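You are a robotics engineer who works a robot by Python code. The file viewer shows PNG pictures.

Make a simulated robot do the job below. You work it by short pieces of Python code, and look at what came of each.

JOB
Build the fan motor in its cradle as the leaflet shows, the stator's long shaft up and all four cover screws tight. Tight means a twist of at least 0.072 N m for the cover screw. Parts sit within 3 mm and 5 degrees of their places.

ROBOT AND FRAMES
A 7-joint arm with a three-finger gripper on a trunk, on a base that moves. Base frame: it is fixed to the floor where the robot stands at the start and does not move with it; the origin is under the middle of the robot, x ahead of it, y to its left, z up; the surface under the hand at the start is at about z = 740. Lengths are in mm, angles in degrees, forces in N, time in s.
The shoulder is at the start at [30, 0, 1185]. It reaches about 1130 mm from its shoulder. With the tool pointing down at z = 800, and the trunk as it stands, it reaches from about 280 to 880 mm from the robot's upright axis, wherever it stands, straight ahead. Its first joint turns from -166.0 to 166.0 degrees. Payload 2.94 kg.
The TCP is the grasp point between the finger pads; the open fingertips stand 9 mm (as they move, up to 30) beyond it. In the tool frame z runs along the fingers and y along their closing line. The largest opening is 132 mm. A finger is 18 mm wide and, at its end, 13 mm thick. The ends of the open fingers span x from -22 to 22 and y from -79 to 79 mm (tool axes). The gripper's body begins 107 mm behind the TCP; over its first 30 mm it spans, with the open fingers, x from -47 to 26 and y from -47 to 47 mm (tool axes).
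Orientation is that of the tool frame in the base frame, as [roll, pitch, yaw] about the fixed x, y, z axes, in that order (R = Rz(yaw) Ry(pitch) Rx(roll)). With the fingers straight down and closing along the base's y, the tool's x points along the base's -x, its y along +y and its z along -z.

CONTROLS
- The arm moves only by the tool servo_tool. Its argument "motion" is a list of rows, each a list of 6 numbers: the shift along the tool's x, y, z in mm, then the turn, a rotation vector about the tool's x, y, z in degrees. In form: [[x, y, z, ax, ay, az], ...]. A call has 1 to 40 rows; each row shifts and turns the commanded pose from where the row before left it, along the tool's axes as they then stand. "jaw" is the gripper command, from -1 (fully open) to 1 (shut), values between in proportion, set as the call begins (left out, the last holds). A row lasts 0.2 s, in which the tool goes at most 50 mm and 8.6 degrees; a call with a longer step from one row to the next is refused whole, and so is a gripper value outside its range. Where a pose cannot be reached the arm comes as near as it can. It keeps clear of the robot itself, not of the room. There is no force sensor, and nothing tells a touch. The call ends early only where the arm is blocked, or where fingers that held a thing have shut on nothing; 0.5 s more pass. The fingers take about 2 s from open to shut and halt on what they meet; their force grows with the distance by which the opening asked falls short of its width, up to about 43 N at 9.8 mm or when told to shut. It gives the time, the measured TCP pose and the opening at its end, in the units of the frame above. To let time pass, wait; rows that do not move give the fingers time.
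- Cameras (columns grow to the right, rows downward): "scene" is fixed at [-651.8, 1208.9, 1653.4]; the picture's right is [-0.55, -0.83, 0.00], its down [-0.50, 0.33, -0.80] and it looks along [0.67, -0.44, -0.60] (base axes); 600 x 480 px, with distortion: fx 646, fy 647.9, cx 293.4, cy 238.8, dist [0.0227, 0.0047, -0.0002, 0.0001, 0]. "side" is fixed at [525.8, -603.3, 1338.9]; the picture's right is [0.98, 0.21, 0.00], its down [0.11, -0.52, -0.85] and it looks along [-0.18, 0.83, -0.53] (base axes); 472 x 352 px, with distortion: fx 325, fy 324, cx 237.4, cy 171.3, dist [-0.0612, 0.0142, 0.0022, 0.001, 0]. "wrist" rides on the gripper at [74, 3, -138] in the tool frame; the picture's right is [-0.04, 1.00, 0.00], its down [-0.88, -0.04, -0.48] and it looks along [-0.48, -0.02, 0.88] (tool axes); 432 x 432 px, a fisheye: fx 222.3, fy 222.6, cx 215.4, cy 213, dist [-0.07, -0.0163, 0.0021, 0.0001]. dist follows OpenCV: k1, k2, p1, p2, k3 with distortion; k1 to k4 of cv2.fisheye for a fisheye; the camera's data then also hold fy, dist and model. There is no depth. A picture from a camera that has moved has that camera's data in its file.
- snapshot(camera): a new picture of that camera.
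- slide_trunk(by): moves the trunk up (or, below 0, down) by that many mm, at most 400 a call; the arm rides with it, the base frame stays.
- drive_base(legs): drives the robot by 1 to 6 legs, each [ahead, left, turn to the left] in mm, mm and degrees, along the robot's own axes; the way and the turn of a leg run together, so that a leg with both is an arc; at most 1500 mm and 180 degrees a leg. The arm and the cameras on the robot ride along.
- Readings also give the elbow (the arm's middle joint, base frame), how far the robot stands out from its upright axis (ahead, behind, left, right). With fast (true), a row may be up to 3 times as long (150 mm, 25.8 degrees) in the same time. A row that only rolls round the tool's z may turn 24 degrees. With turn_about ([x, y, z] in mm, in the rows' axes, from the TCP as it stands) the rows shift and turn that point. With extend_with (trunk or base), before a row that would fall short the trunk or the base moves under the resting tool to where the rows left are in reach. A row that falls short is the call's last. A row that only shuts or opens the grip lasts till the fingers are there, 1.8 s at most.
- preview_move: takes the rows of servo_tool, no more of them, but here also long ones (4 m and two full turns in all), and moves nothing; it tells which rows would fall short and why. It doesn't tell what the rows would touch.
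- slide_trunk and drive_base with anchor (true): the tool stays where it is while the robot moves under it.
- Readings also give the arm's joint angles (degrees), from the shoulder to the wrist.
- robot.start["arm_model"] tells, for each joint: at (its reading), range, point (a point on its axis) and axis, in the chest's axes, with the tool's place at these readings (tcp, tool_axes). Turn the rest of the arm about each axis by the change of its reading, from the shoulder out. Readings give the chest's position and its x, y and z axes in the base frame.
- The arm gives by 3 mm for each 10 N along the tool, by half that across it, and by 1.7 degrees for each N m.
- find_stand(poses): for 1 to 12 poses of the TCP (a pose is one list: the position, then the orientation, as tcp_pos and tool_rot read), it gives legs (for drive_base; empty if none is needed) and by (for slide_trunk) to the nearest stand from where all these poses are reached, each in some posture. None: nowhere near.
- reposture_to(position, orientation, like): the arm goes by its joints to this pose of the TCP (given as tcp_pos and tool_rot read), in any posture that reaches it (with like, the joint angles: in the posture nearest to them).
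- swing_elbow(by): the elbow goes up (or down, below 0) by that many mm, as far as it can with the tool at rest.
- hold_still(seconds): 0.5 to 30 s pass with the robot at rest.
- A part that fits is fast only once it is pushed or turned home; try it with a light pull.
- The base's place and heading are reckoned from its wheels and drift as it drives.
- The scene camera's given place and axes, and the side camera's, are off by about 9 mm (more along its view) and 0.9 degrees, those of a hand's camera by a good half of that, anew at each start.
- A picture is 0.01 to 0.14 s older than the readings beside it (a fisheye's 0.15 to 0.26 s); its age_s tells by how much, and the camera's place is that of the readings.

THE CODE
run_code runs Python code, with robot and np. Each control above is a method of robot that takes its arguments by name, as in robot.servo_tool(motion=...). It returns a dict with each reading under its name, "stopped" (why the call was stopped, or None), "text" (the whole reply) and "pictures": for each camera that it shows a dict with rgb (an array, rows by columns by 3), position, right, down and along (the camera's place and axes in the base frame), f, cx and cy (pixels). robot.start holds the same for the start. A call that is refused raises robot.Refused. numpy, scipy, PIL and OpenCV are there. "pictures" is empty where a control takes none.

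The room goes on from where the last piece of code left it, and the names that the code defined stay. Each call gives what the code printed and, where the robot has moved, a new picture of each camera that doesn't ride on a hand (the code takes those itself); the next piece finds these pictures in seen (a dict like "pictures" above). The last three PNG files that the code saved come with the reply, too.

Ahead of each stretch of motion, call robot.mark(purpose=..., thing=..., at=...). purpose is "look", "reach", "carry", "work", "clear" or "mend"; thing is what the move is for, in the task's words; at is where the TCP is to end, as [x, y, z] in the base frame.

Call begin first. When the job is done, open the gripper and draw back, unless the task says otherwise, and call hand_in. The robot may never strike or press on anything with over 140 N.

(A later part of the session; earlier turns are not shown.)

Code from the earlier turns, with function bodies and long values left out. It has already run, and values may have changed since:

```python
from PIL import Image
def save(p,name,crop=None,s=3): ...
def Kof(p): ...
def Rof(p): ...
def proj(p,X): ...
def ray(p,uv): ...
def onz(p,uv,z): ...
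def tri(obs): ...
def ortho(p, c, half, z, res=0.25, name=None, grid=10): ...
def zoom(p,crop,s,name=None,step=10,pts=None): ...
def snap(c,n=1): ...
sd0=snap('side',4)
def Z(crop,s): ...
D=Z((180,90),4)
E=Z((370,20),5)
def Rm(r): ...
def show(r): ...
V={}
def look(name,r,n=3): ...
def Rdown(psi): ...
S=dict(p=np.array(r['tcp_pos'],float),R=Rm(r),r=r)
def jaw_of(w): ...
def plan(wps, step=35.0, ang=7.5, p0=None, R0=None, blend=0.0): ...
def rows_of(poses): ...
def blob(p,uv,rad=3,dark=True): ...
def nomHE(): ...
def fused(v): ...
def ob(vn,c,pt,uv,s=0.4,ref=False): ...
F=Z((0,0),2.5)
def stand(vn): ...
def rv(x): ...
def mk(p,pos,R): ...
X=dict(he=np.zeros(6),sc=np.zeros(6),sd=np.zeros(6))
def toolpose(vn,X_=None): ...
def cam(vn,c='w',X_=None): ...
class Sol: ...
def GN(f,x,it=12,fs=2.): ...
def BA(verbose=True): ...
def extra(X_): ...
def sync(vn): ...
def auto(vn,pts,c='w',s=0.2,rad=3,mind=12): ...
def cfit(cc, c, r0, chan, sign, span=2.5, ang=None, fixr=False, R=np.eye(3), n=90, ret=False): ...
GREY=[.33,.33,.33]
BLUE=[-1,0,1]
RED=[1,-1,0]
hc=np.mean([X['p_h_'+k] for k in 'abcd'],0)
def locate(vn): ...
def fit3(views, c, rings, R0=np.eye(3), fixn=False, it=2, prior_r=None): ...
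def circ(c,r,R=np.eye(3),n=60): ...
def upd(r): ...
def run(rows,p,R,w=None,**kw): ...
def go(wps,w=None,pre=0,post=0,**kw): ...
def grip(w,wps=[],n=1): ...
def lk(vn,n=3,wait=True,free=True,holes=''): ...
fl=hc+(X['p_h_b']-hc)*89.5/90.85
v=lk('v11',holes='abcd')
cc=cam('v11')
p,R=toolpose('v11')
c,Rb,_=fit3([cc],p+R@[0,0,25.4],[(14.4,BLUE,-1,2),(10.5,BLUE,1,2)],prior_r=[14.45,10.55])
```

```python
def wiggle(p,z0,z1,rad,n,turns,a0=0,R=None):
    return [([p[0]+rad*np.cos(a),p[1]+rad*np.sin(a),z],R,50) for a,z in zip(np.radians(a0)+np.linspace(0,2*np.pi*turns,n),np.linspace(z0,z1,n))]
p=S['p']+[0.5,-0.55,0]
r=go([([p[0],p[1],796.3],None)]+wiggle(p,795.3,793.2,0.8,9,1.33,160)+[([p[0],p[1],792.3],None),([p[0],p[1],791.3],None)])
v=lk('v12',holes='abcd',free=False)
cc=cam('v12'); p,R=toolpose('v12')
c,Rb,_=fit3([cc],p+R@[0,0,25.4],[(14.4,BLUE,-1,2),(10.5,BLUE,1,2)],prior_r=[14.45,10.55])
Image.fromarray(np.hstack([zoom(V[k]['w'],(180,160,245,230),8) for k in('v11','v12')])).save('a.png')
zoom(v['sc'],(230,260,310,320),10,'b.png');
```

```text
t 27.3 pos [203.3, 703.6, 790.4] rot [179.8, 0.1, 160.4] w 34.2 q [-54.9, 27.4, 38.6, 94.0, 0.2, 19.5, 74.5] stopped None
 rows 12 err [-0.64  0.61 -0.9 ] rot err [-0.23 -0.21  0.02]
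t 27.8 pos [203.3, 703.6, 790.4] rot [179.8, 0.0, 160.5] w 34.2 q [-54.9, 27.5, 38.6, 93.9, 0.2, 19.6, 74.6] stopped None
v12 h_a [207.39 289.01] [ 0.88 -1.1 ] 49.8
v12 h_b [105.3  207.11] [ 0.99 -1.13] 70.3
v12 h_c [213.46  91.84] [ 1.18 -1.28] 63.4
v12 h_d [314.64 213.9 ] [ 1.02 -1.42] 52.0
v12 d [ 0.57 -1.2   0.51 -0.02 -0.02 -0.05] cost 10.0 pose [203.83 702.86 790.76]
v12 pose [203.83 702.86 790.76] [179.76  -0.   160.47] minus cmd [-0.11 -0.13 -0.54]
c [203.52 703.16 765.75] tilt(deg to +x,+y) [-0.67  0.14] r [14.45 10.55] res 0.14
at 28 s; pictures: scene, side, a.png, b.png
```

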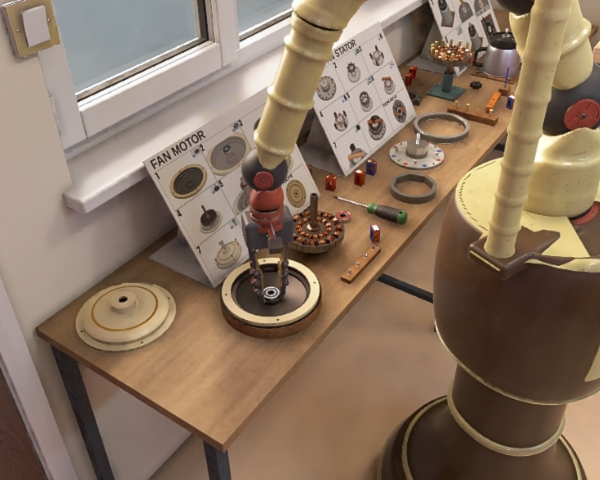

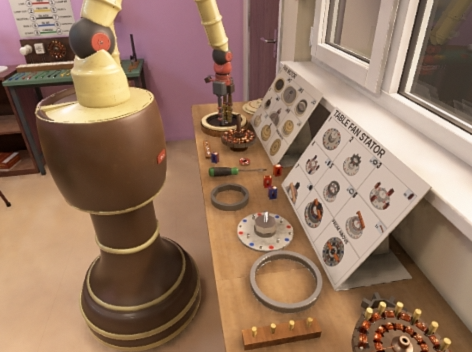

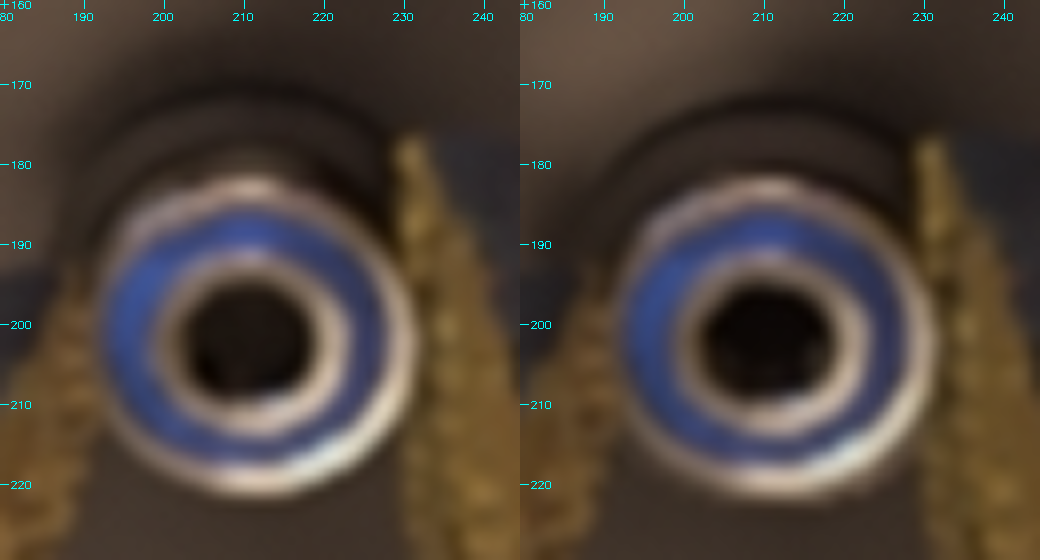

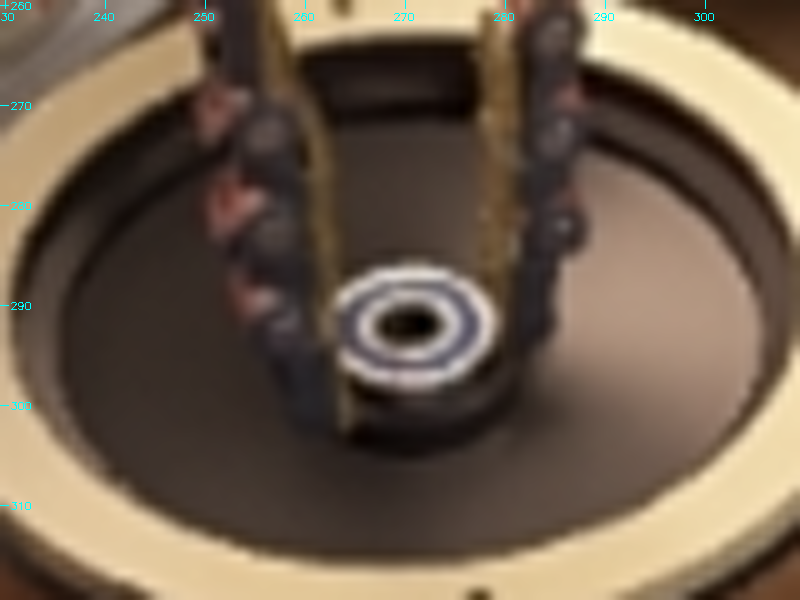

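```python
robot.mark(purpose='work',thing='blue bearing',at=[hc[0],hc[1],788])
r=grip(41)
r=go([([hc[0],hc[1],801],Rdown(160),14)])
v=lk('v13',holes='abcd')
cc=cam('v13')
fit3([cc],[hc[0],hc[1],761],[(14.4,BLUE,-1,3),(10.5,BLUE,1,3)],prior_r=[14.45,10.55])
fit3([cc,cam('v13','sc')],[hc[0],hc[1],761],[(7.1,GREY,1,3)],fixn=True)
zoom(v['w'],(150,140,280,260),7,'a.png')
zoom(v['sc'],(230,260,310,320),10,'b.png');
```

```text
t 28.5 pos [202.1, 701.9, 790.7] rot [179.9, 0.0, 160.5] w 40.7 q [-54.8, 27.4, 38.6, 94.0, 0.2, 19.6, 74.5] stopped None
 rows 1 err [-1.84 -1.09 -0.6 ] rot err [-0.29 -0.08  0.12]
t 29.3 pos [201.9, 702.8, 799.3] rot [179.9, -0.1, 160.0] w 41.2 q [-54.9, 26.4, 38.3, 94.6, 0.3, 20.4, 75.0] stopped None
 rows 1 err [-1.93 -0.35 -1.7 ] rot err [ 0.13  0.06 -0.  ]
t 29.8 pos [202.0, 702.9, 799.5] rot [179.9, -0.1, 160.0] w 41.2 q [-54.9, 26.4, 38.3, 94.6, 0.3, 20.4, 75.0] stopped None
v13 h_a [210.43 283.06] [-0.65 -0.57] 47.8
v13 h_b [111.66 203.55] [-0.58 -0.7 ] 65.4
v13 h_c [215.27  93.02] [-0.93 -1.05] 68.2
v13 h_d [313.1  208.63] [-0.36 -0.93] 54.1
v13 d [ 0.94  0.25  0.07  0.   -0.01 -0.03] cost 5.0 pose [203.16 702.51 799.59]
v13 pose [203.16 702.51 799.59] [179.89  -0.1  159.94] minus cmd [-0.67 -0.64 -1.41]
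c [203.79 703.02 758.17] tilt(deg to +x,+y) [-0.64  0.53] r [14.45 10.55] res 0.11
c [203.04 703.48 759.73] tilt(deg to +x,+y) [ 0. -0.] r [6.81] res 0.22
at 30 s; pictures: scene, side, a.png, b.png
```

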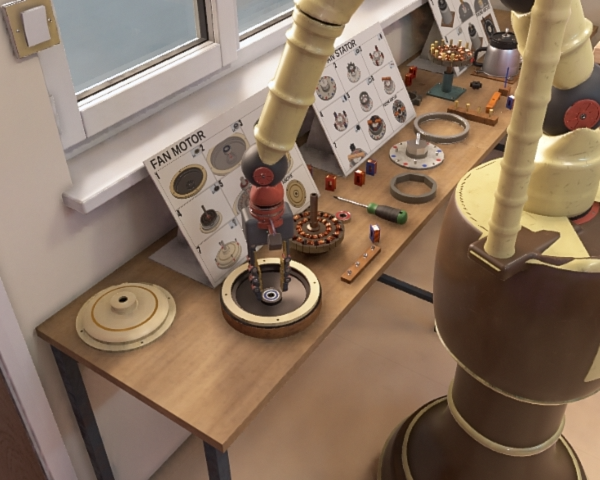

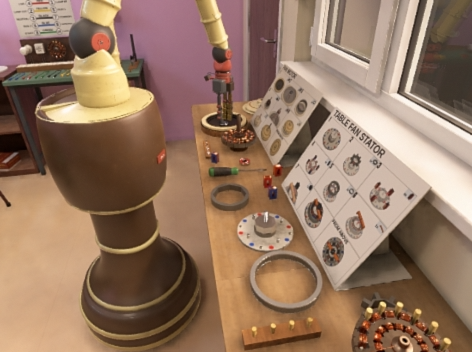

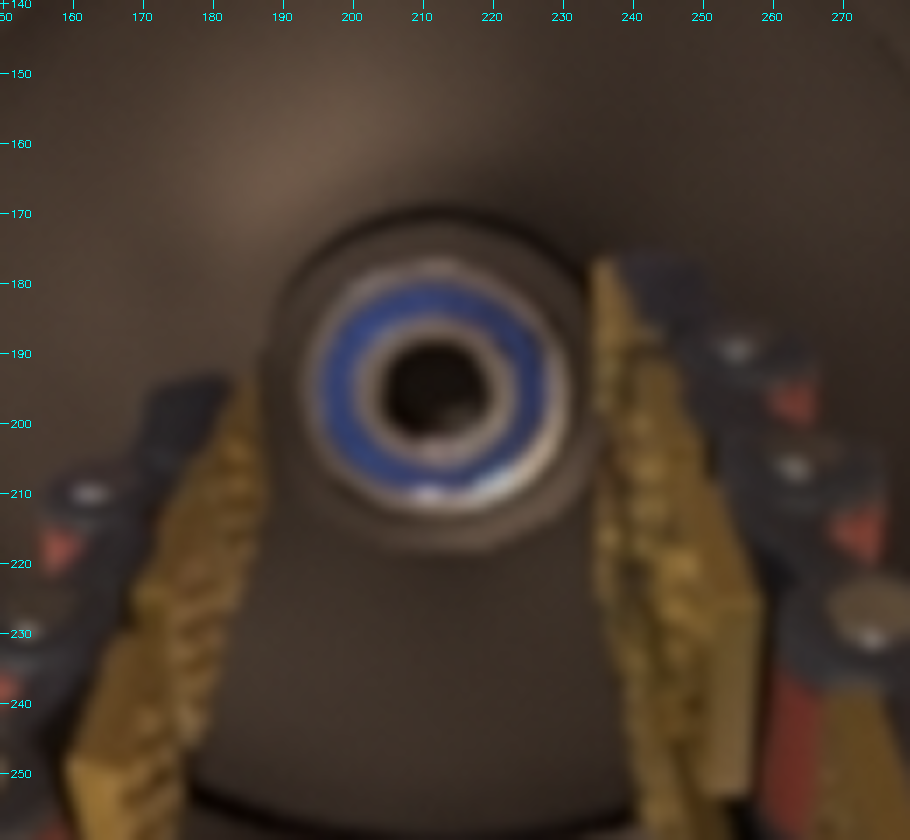

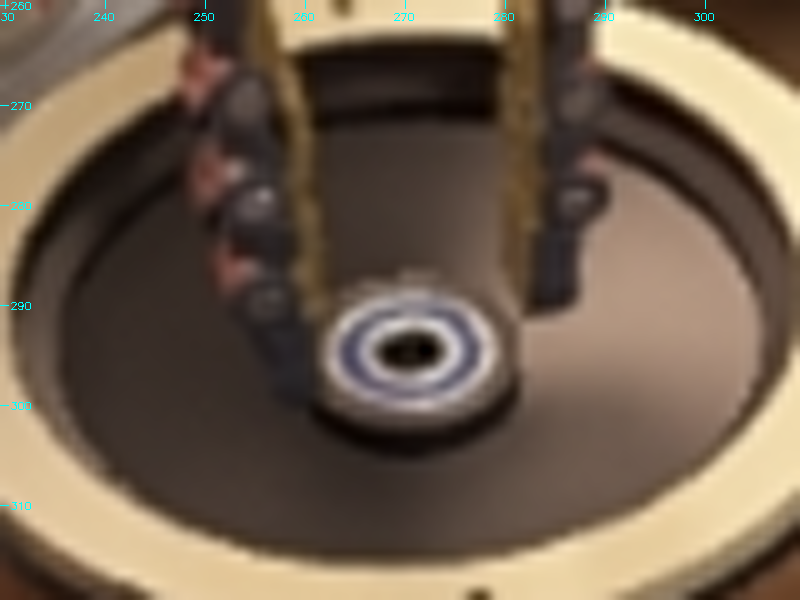

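```python
q=hc+Rdown(160)@[0,16,0]
r=go([([q[0],q[1],797],None,5),([q[0],q[1],784.5],None,4.2)],w=18)
v=lk('v14',holes='bc',free=False)
zoom(v['w'],(150,140,280,260),7,'a.png')
# rotor ring from the fixed cameras
sdc=cam('v0','sd'); scc=cam('v0','sc')
c0=tri([(sdc,D(424,757)),(scc,E(359,526))]); print(c0)
Image.fromarray(np.hstack([ortho(sdc,c0[0],130,c0[0][2],0.4,grid=20),ortho(scc,c0[0],130,c0[0][2],0.4,grid=20)])).save('b.png')
zoom(sd0,(240,240,335,320),12,'c.png');
```

```text
t 31.4 pos [208.9, 719.5, 788.6] rot [-179.9, 0.3, 159.9] w 17.9 q [-55.4, 29.5, 37.5, 91.3, -0.5, 21.7, 76.3] stopped None
 rows 7 err [-0.4   1.31  4.1 ] rot err [-0.34 -0.3  -0.04]
t 31.9 pos [209.0, 719.7, 788.5] rot [-179.5, 0.1, 159.8] w 17.9 q [-55.4, 29.7, 37.3, 91.1, -0.6, 22.1, 76.4] stopped None
v14 h_b [ 91.37 209.14] [ 0.28 -1.36] 68.8
v14 h_c [188.04  93.27] [ 0.51 -1.34] 65.1
v14 d [ 0.81 -0.61  0.46 -0.02  0.    0.02] cost 5.5 pose [209.58 718.82 789.19]
v14 pose [209.58 718.82 789.19] [-179.49    0.11  159.86] minus cmd [0.28 0.63 4.69]
(array([ 540.34, -107.81,  756.24]), [array([ 0.1, -0.1]), array([0.1, 0. ])])
at 32 s; pictures: scene, side, a.png, b.png, c.png
```

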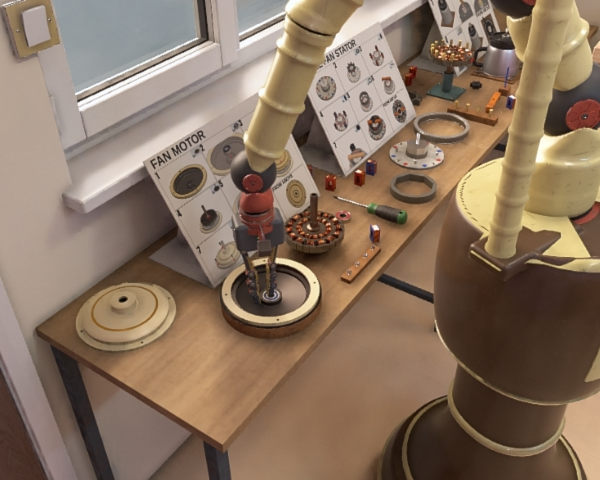

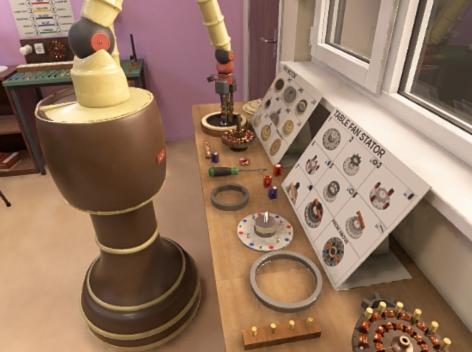

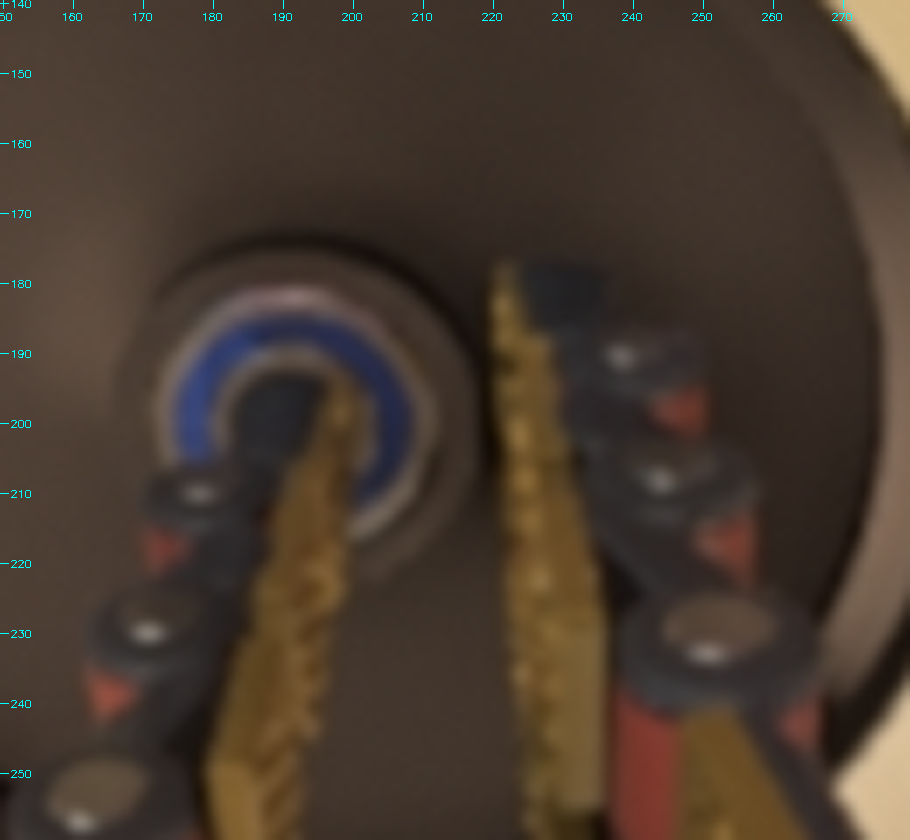

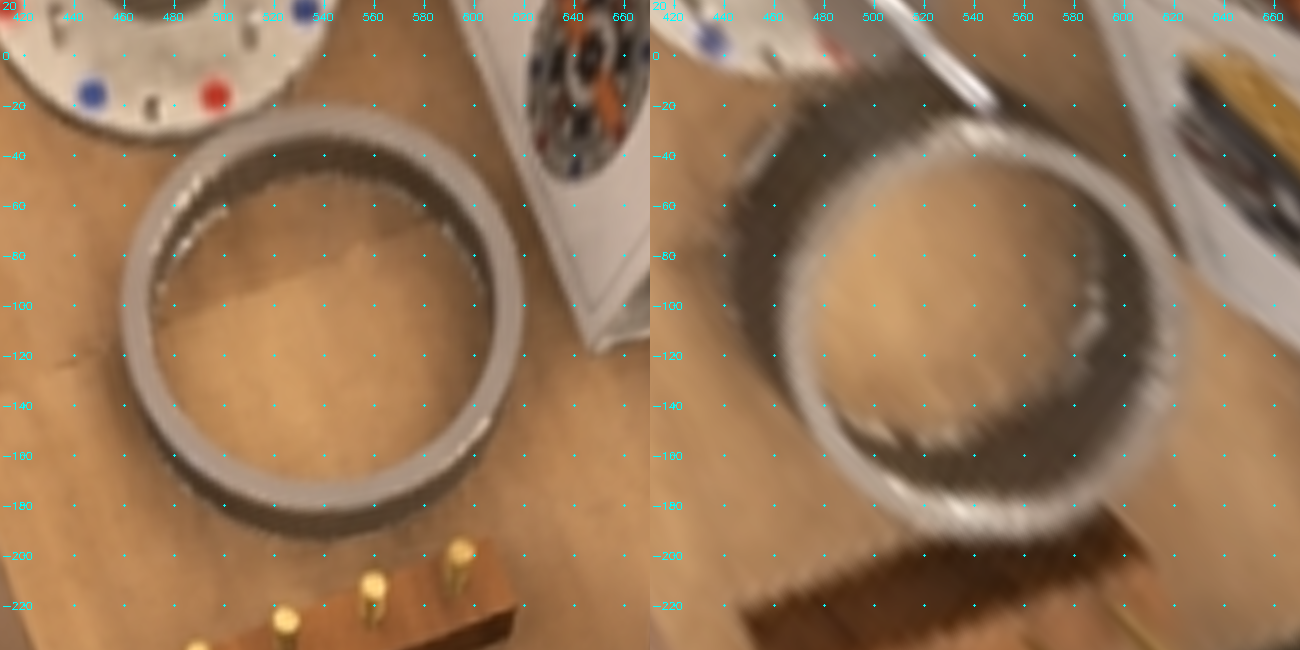

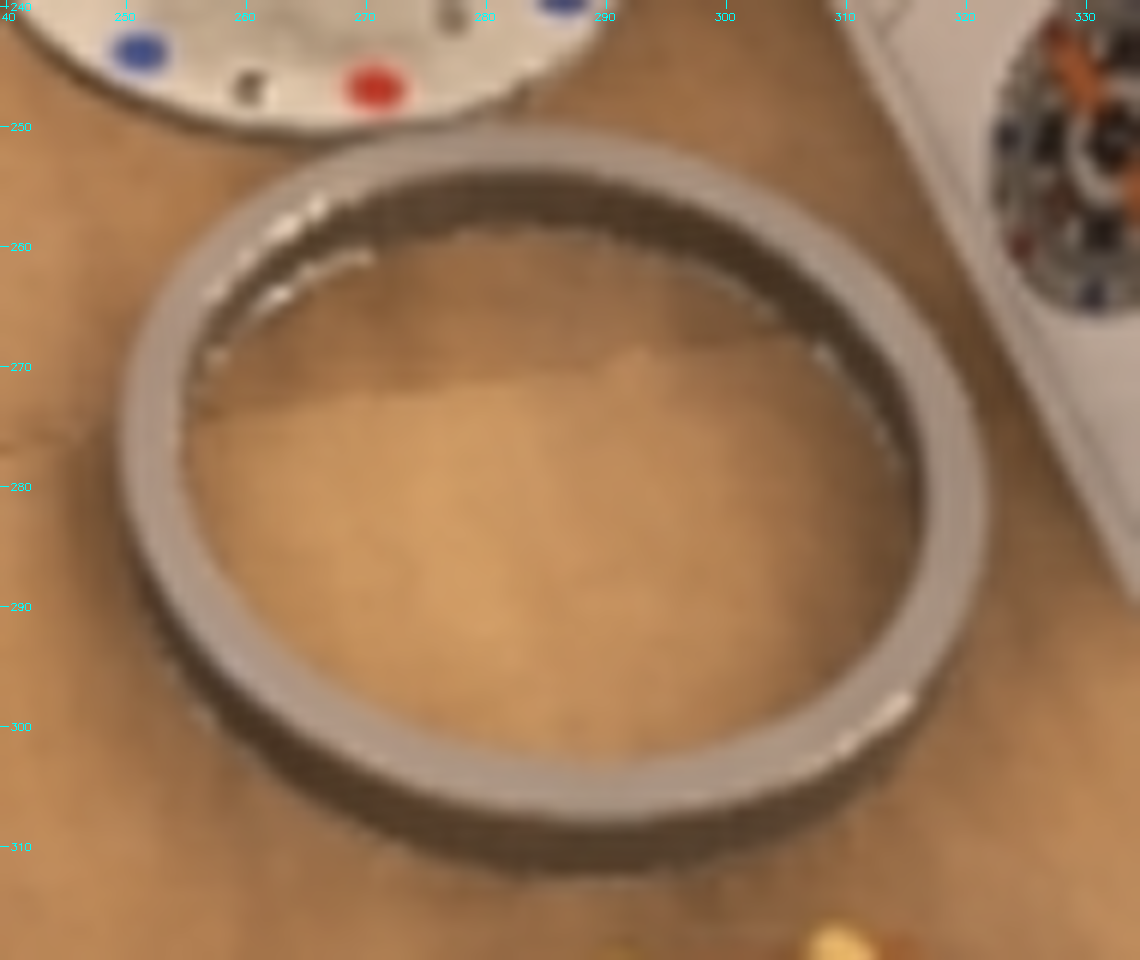

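```python
robot.mark(purpose='reach',thing='rotor ring',at=[541,-105,765])
wps=[([209,718,800],Rdown(160),16),([212,705,925],None,42),([290,520,950],None,48),([500,-10,935],None,48),([540,-104,880],None,40),([541,-105,830],None,25)]
print(robot.preview_move(motion=plan(wps,blend=2)[0])['text'])
r=go(wps,w=96,blend=2)
v=lk('v15')
save(v['w'],'w.png',s=2.5)
ortho(cam('v15'),[541,-105],110,756.5,0.25,'a.png',20);
```

```text
every row is in reach
t 38.4 pos [540.1, -103.4, 834.5] rot [-179.8, 0.0, 160.1] w 96.3 q [32.0, 50.6, 21.6, 60.2, -0.1, 47.2, -11.7] stopped None
 rows 27 err [-0.9  1.6  4.5] rot err [-0.19  0.07  0.1 ]
t 38.9 pos [540.0, -103.7, 834.5] rot [-179.9, 0.0, 160.1] w 96.3 q [32.0, 50.6, 21.6, 60.1, -0.1, 47.2, -11.7] stopped None
v15 pose [ 539.88 -104.28  834.42] [-179.85    0.01  160.08] minus cmd [-1.12  0.72  4.42]
at 39 s; pictures: scene, side, w.png, a.png
```

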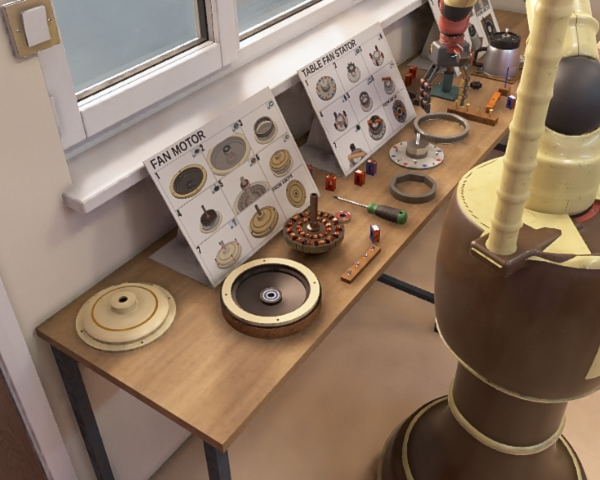

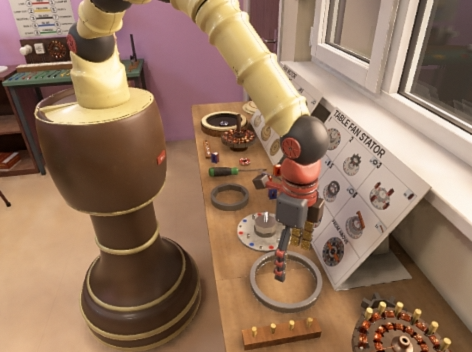

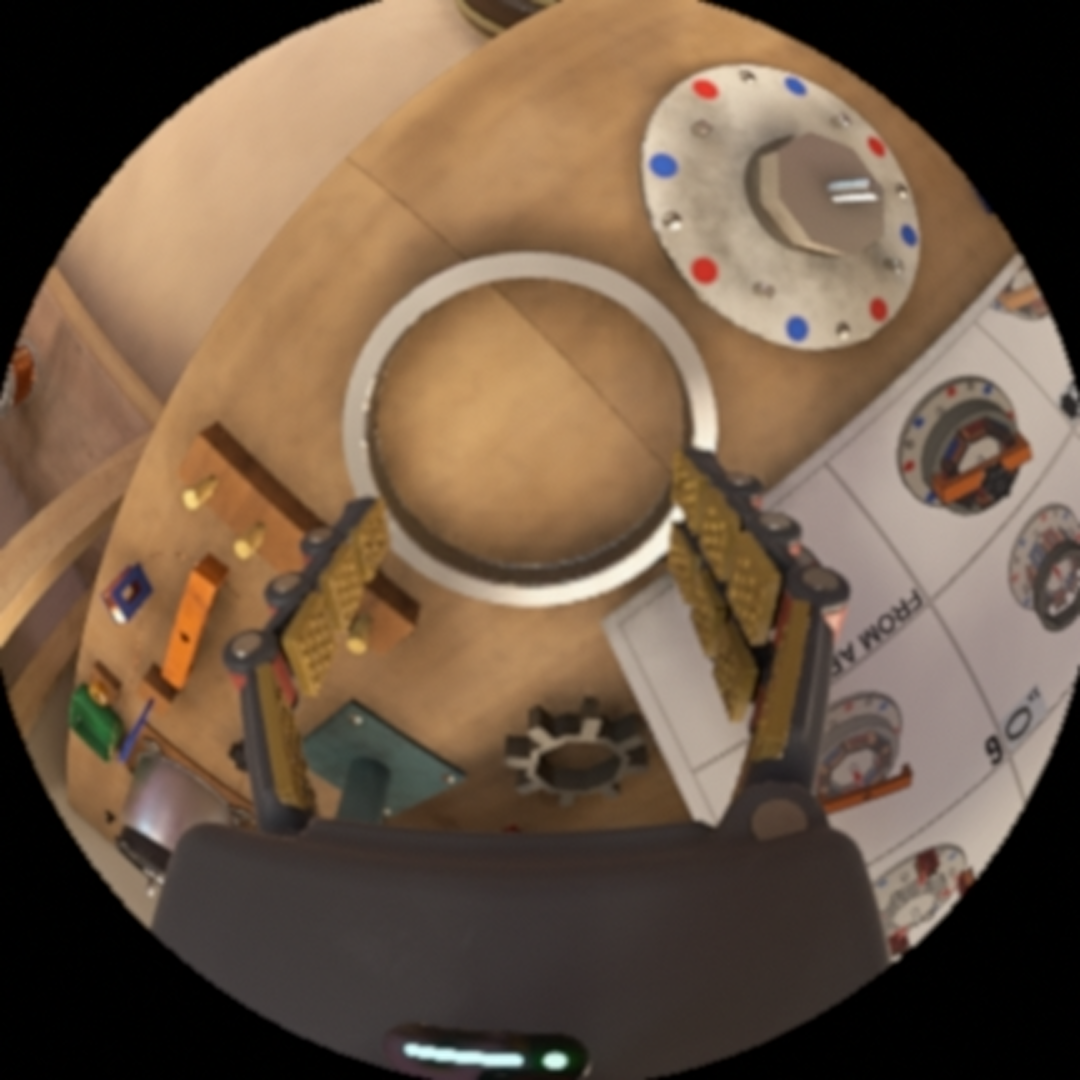

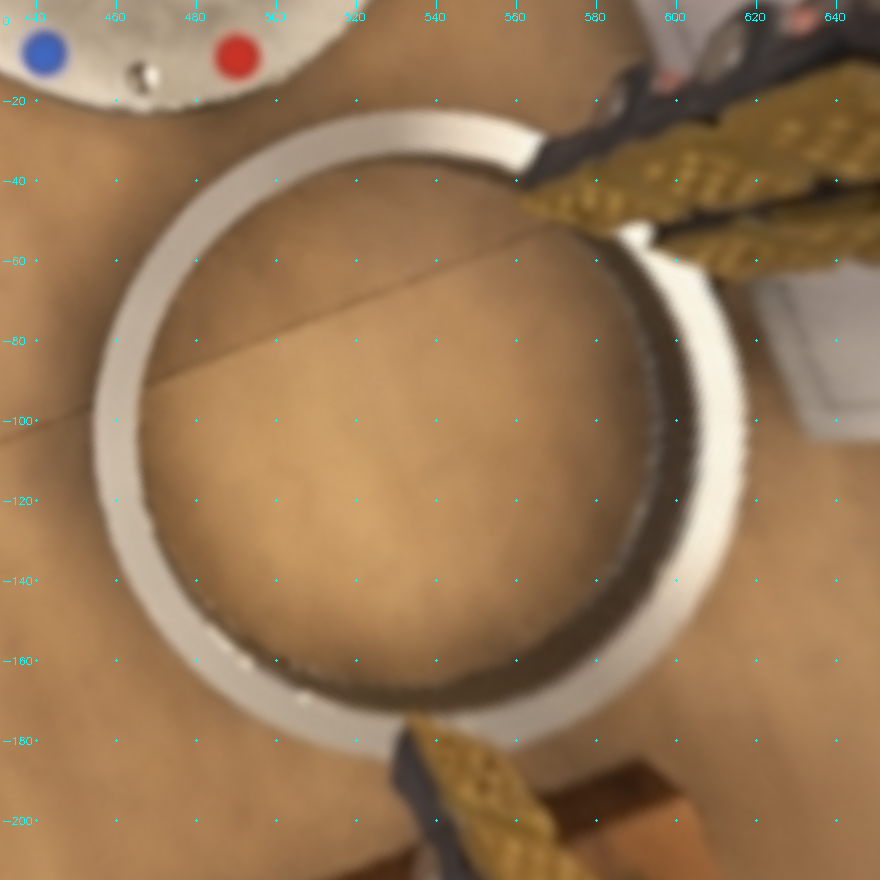

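```python
def cblob(p,uv,chan,rad):
    I=p['rgb'].astype(float)@np.array(chan); uv=np.array(uv,float)
    vs,us=np.mgrid[:I.shape[0],:I.shape[1]]
    for _ in range(3):
        m=(us-uv[0])**2+(vs-uv[1])**2<=rad**2; a=I[m]; wv=np.clip(a-(0.6*np.percentile(a,25)+0.4*a.max()),0,None)
        uv=np.array([(us[m]*wv).sum(),(vs[m]*wv).sum()])/wv.sum()
    return uv
NG=[0,-1,0]
for i,uv in enumerate([(705,89),(663,165),(704,270),(797,328),(878,308),(909,235),(876,146),(796,86)]):
    u=cblob(V['v15']['w'],F(*uv),RED if i%2==0 else BLUE,8); ob('v15','w','j%d'%i,u,0.3)
    Pw=onz(cam('v15'),u,746)
    for c in('sd','sc'):
        if c=='sc' and i in(1,2,3): continue
        if c=='sd' and i==6: continue
        u0=proj(cam('v0',c),Pw)[0]; u=cblob(V['v0'][c],u0,RED if i%2==0 else BLUE,4.5); print(i,c,u-u0); ob('v0',c,'j%d'%i,u,0.4)
for k,uv in dict(g1=F(358,645),g4=F(192,500),lf4=F(603,621)).items(): ob('v15','w',k,uv,0.8)
BA(['he','sc','sd','p_h','p_j','p_tc','p_lf','d_'])
cc=cam('v15')
c,Rb,rs=fit3([cc,cam('v0','sd')],[534,-103,761],[(80,[0,0,1],-1,3),(68.5,[0,0,1],1,3)],fixn=True)
zoom(V['v15']['w'],(130,90,300,255),6,'a.png',pts=proj(cc,circ([c[0],c[1],738.5],rs[1])))
zoom(V['v15']['sd'],(240,200,335,320),9,'b.png',pts=proj(cam('v15','sd'),np.vstack([circ([c[0],c[1],738.5],rs[0]),circ(c,rs[0])])));
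```

```text
0 sd [1.69 0.32]
0 sc [-0.95 -1.39]
1 sd [1.86 0.28]
2 sd [1.79 0.18]
3 sd [1.8  0.03]
4 sd [1.85 0.04]
4 sc [-0.88 -1.62]
5 sd [1.62 0.28]
5 sc [-0.79 -1.4 ]
6 sc [-0.8  -1.33]
7 sd [1.8  0.38]
7 sc [-0.96 -1.25]
cost 137.0938101423136 n 476 237
he [ 4.6   4.17 -3.75 -0.49 -0.12  0.25] +- [0.54 0.26 1.23 0.07 0.06 0.06]
sc [ 8.85 -3.38 -5.77  0.46  0.07 -1.22] +- [2.56 1.42 2.85 0.09 0.09 0.08]
sd [ 2.38  4.4   2.29  0.01 -0.68 -0.8 ] +- [3.81 3.07 4.83 0.19 0.21 0.31]
d_v0 [-0.01  0.03 -0.19 -0.03 -0.01 -0.  ] +- [0.4  0.4  0.38 0.07 0.08 0.08]
d_v2 [ 0.74  0.66 -0.51  0.07  0.01  0.08] +- [0.27 0.27 0.29 0.06 0.07 0.06]
d_v1 [-0.15  0.27  0.07  0.03  0.02  0.04] +- [0.34 0.34 0.36 0.06 0.07 0.06]
p_h_a [285.91 666.71 776.22] +- [0.56 0.33 1.23]
p_h_b [166.28 620.42 776.24] +- [0.52 0.35 1.23]
p_h_c [119.97 740.05 776.25] +- [0.52 0.31 1.23]
p_h_d [239.61 786.38 776.31] +- [0.53 0.32 1.23]
p_hh [257.9  303.32 768.87] +- [1.65 1.66 2.8 ]
p_lf1 [456.75 392.64 747.5 ] +- [2.19 1.76 2.63]
p_lf2 [304.95 782.99 744.27] +- [1.95 1.09 2.61]
p_lf3 [492.44 284.65 743.  ] +- [2.51 2.73 2.71]
p_lf4 [ 644.72 -106.45  742.66] +- [1.85 1.14 2.6 ]
p_tc1 [-38.75 953.2  738.13] +- [1.13 0.87 1.88]
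p_tc2 [ 411.1  1125.87  738.2 ] +- [2.48 1.46 1.93]
d_v3 [-0.76 -0.21  0.11  0.    0.   -0.03] +- [0.27 0.27 0.27 0.07 0.07 0.06]
d_v5 [-0.91 -0.   -0.24 -0.02  0.02 -0.  ] +- [0.17 0.16 0.22 0.07 0.08 0.05]
d_v6 [-0.13 -0.05  0.61 -0.01  0.01  0.03] +- [0.16 0.16 0.22 0.07 0.07 0.05]
d_v7 [ 0.81  0.26 -0.71  0.02  0.01 -0.01] +- [0.17 0.16 0.23 0.07 0.08 0.05]
d_v8 [-0.    0.31  0.12 -0.01 -0.    0.03] +- [0.17 0.17 0.22 0.07 0.08 0.05]
d_v10 [ 0.33  0.07  0.03 -0.    0.01 -0.05] +- [0.25 0.26 0.33 0.07 0.08 0.07]
d_v11 [-0.04 -0.58  0.31 -0.03 -0.01 -0.01] +- [0.17 0.17 0.22 0.07 0.08 0.05]
d_v12 [-0.23 -0.98  0.22 -0.02 -0.02 -0.03] +- [0.16 0.16 0.21 0.07 0.08 0.05]
d_v13 [ 0.13  0.44 -0.18  0.01 -0.01 -0.01] +- [0.17 0.17 0.22 0.07 0.08 0.05]
d_v14 [ 0.07 -0.45  0.23 -0.02  0.01  0.03] +- [0.17 0.2  0.29 0.08 0.08 0.07]
d_v15 [ 0.07 -0.04  0.02  0.01 -0.02 -0.06] +- [0.39 0.39 0.39 0.08 0.08 0.07]
p_j0 [406.81  31.36 746.86] +- [0.8  0.79 1.74]
p_j1 [441.52  -5.25 746.91] +- [0.78 0.97 2.82]
p_j2 [491.77  -6.4  747.04] +- [0.76 0.93 2.74]
p_j3 [528.21  28.28 747.35] +- [0.97 1.33 2.92]
p_j4 [529.54  78.97 747.08] +- [0.8  0.93 1.75]
p_j5 [494.79 115.64 746.75] +- [0.78 1.01 1.68]
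p_j6 [444.28 117.12 746.79] +- [0.82 1.02 1.67]
p_j7 [407.87  81.95 746.49] +- [0.82 0.93 1.68]
  outlier ('v0', 'w', 'tc1') [-2.68  0.24]
c [ 534.7  -103.14  759.65] tilt(deg to +x,+y) [-0.  0.] r [80.1 69.1] res 0.26
at 39 s; pictures: a.png, b.png
```

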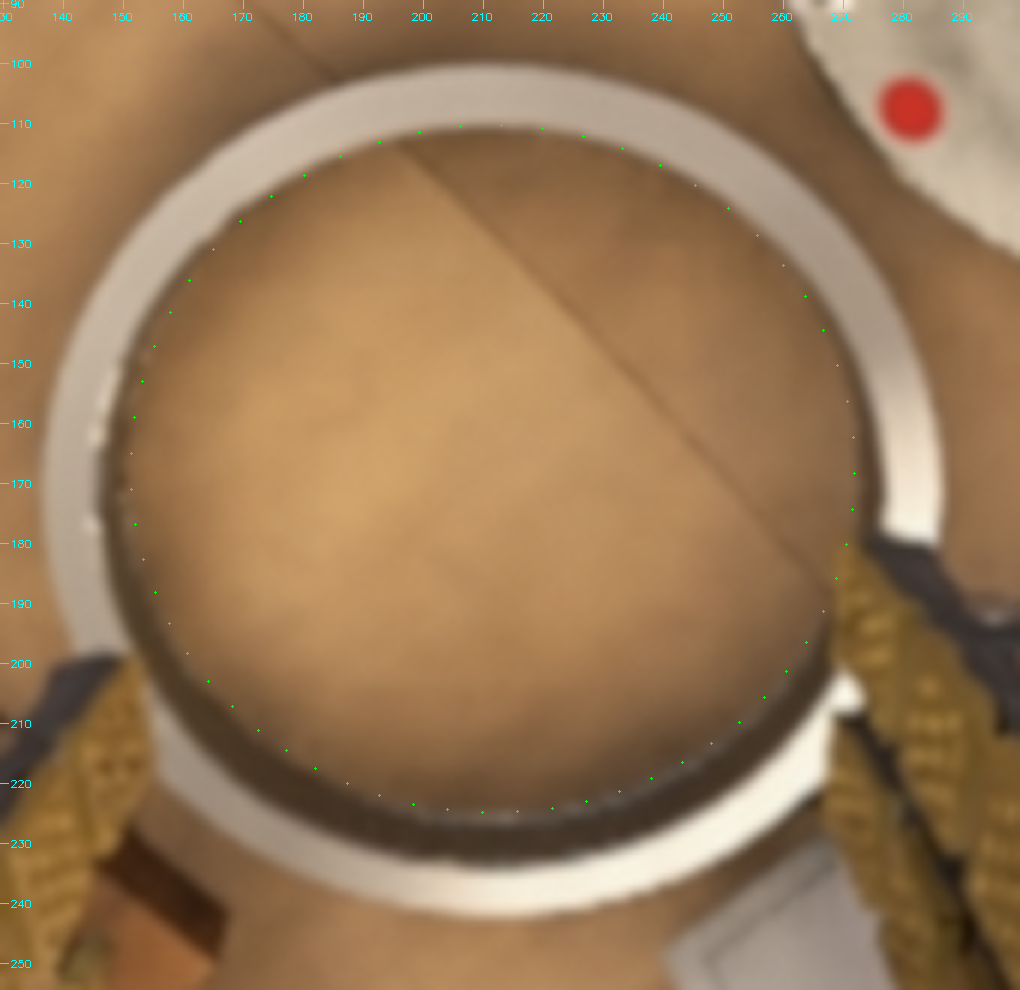

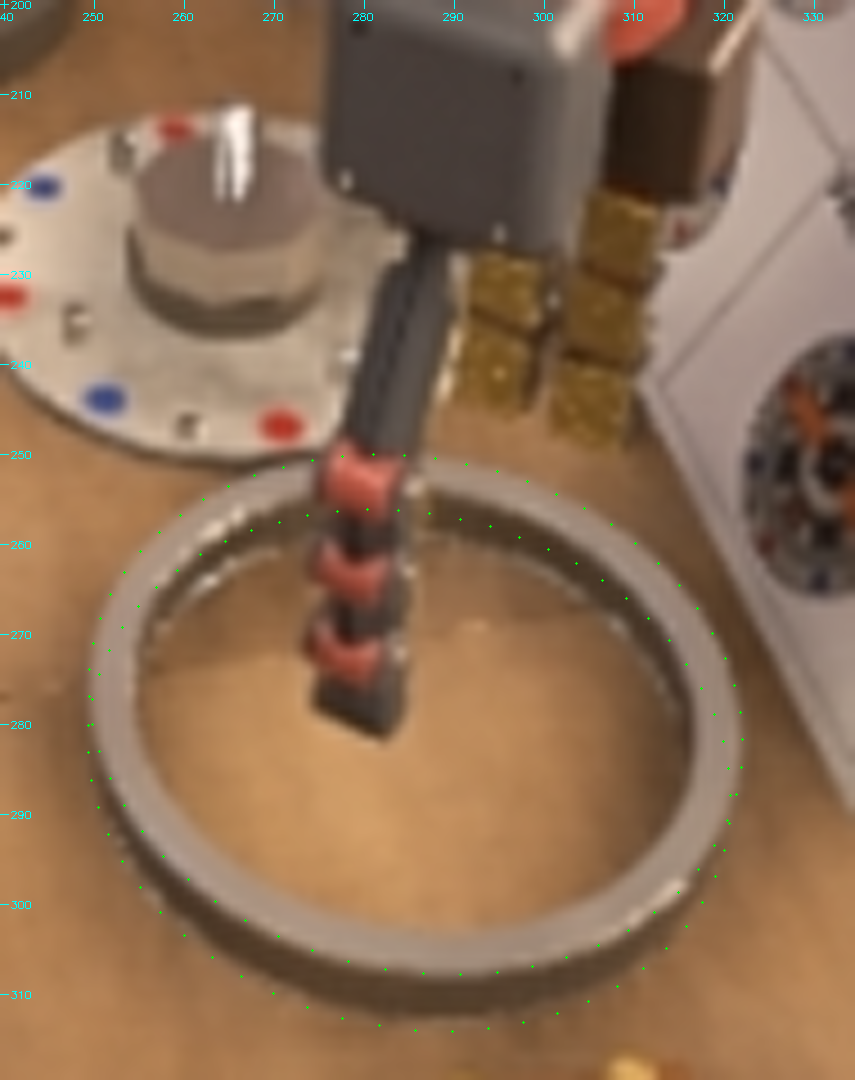

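```python
sync('v15'); rc=np.array([534.5,-103.1,760.3]); q=rc+Rdown(160)@[0,-1.3,0]
r=go([([q[0],q[1],790],Rdown(160),24),([q[0],q[1],769],None,11)])
r=grip(117,[([q[0],q[1],769],None),([q[0],q[1],769],None),([q[0],q[1],766],None,1.5)],n=1)
v=lk('v16',free=False)
save(v['w'],'w.png',s=2.5)
zoom(v['sd'],(240,200,335,320),8,'b.png');zoom(v['sc'],(400,70,490,150),10,'a.png');
```

```text
t 40.1 pos [535.0, -104.1, 769.6] rot [-179.9, 0.0, 160.1] w 96.3 q [32.2, 55.9, 22.8, 57.8, -0.1, 43.1, -11.9] stopped None
 rows 4 err [0.94 0.22 0.6 ] rot err [-0.09  0.03  0.1 ]
t 42.2 pos [534.5, -104.9, 767.1] rot [-179.8, 0.0, 160.1] w 117.0 q [32.2, 56.2, 22.7, 57.5, -0.2, 43.2, -11.9] stopped None
 rows 5 err [ 0.44 -0.58  1.1 ] rot err [-0.19  0.07  0.1 ]
t 42.7 pos [534.3, -105.2, 766.9] rot [-179.8, 0.0, 160.1] w 117.0 q [32.2, 56.1, 22.8, 57.6, -0.2, 43.1, -11.8] stopped None
v16 pose [ 534.33 -105.23  766.69] [-179.84   -0.01  160.11] minus cmd [ 0.28 -0.91  0.69]
at 43 s; pictures: scene, side, w.png, b.png, a.png
```

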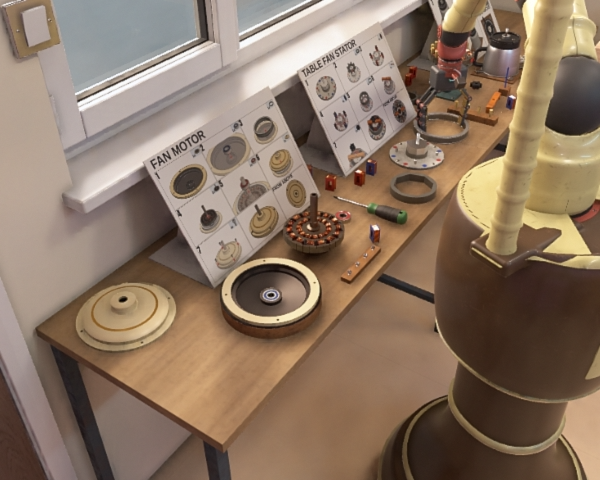

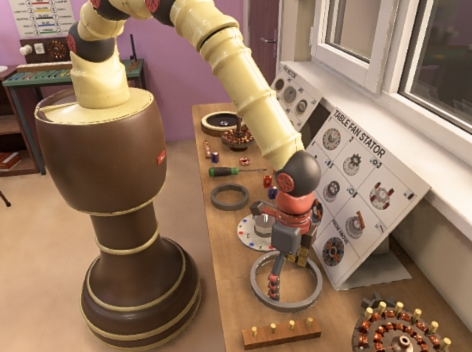

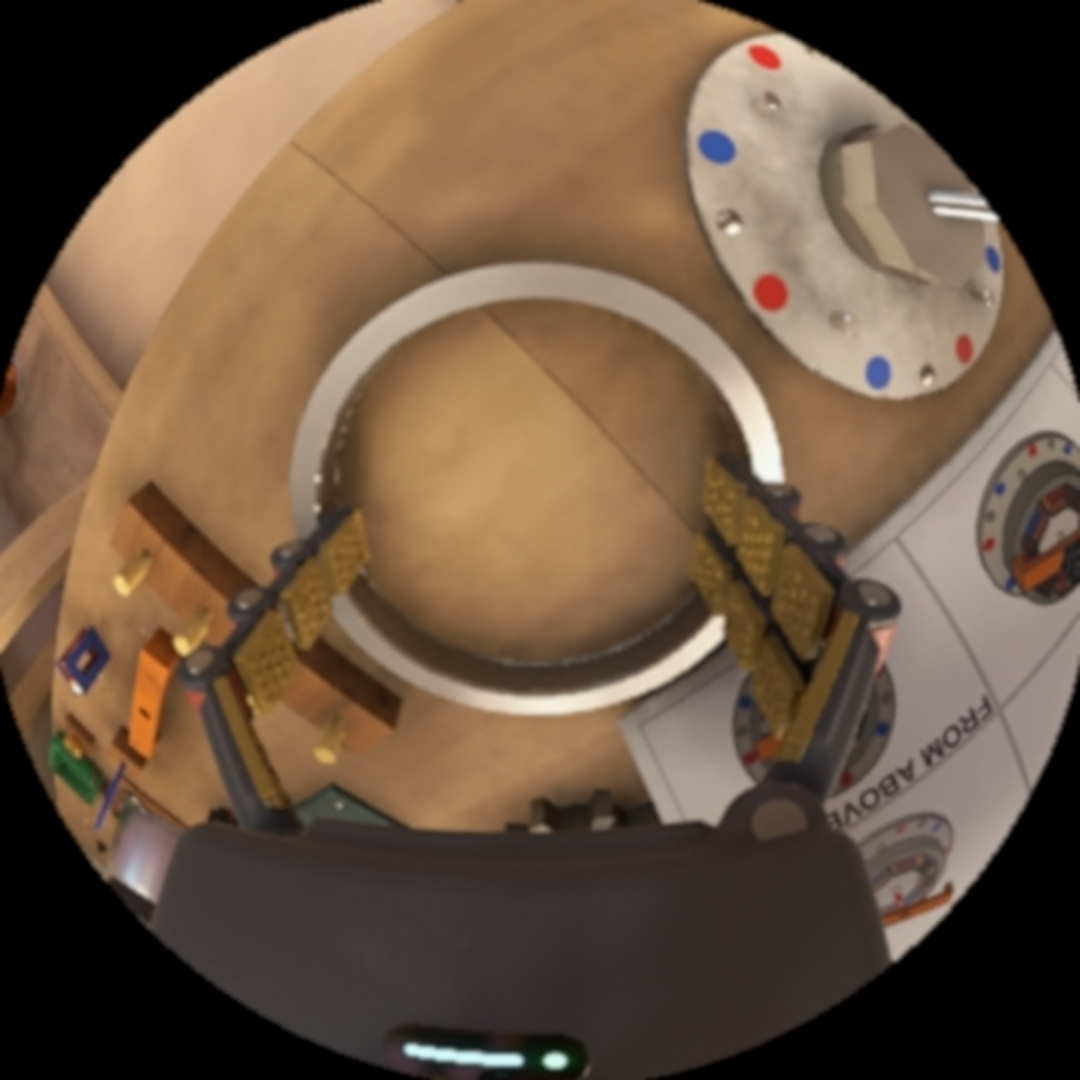

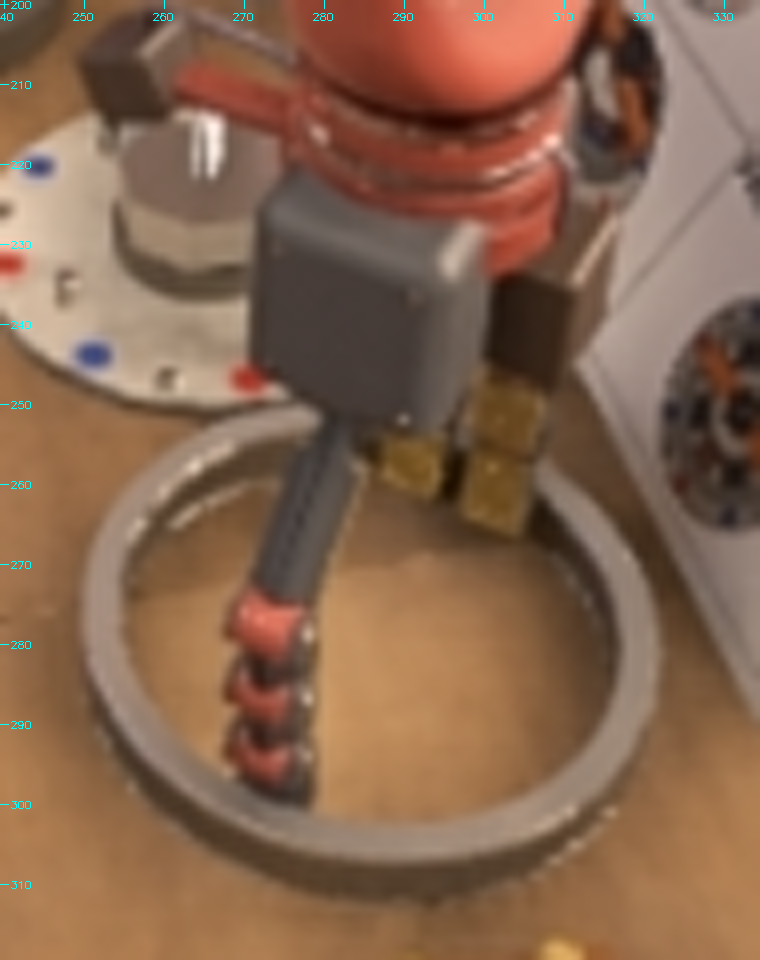

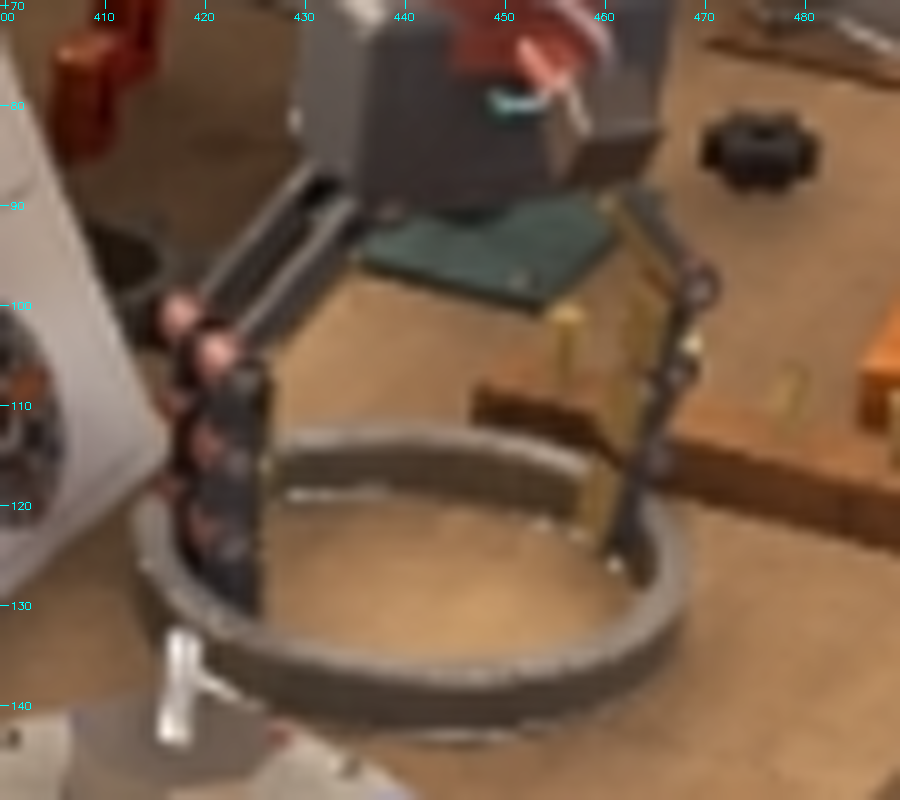

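```python
def tcam(vn):
    p,R=toolpose(vn); cc=cam(vn); return mk(cc,R.T@(cc['position']-p),Rof(cc)@R)
def ext(w): return 30-64+np.sqrt(64**2-((w-37)/2)**2)
ims=[]
for vn in('v0','v15','v16'):
    w_=V[vn]['width']; e=ext(w_); h=w_/2
    pts=[[8.5,-h,e],[-8.5,-h,e],[8.5,-h-12,e],[21,h,e],[21,h+12,e],[-4,h,e]]+[[x_,s_*(h+13),e-29.3+z_] for x_,s_ in((9.5,-1),(22.5,1)) for z_ in(-51.5,-25.2,0.4)]
    ims.append(zoom(V[vn]['w'],(50,170,385,290),4,None,20,proj(tcam(vn),pts)))
Image.fromarray(np.vstack(ims)).save('a.png')
fit3([cam('v16'),cam('v16','sd')],rc,[(80,[0,0,1],-1,3),(69,[0,0,1],1,3)],fixn=True);
```

```text
c [ 534.83 -102.15  759.42] tilt(deg to +x,+y) [-0. -0.] r [79.86 69.26] res 0.26
at 43 s; pictures: a.png
```

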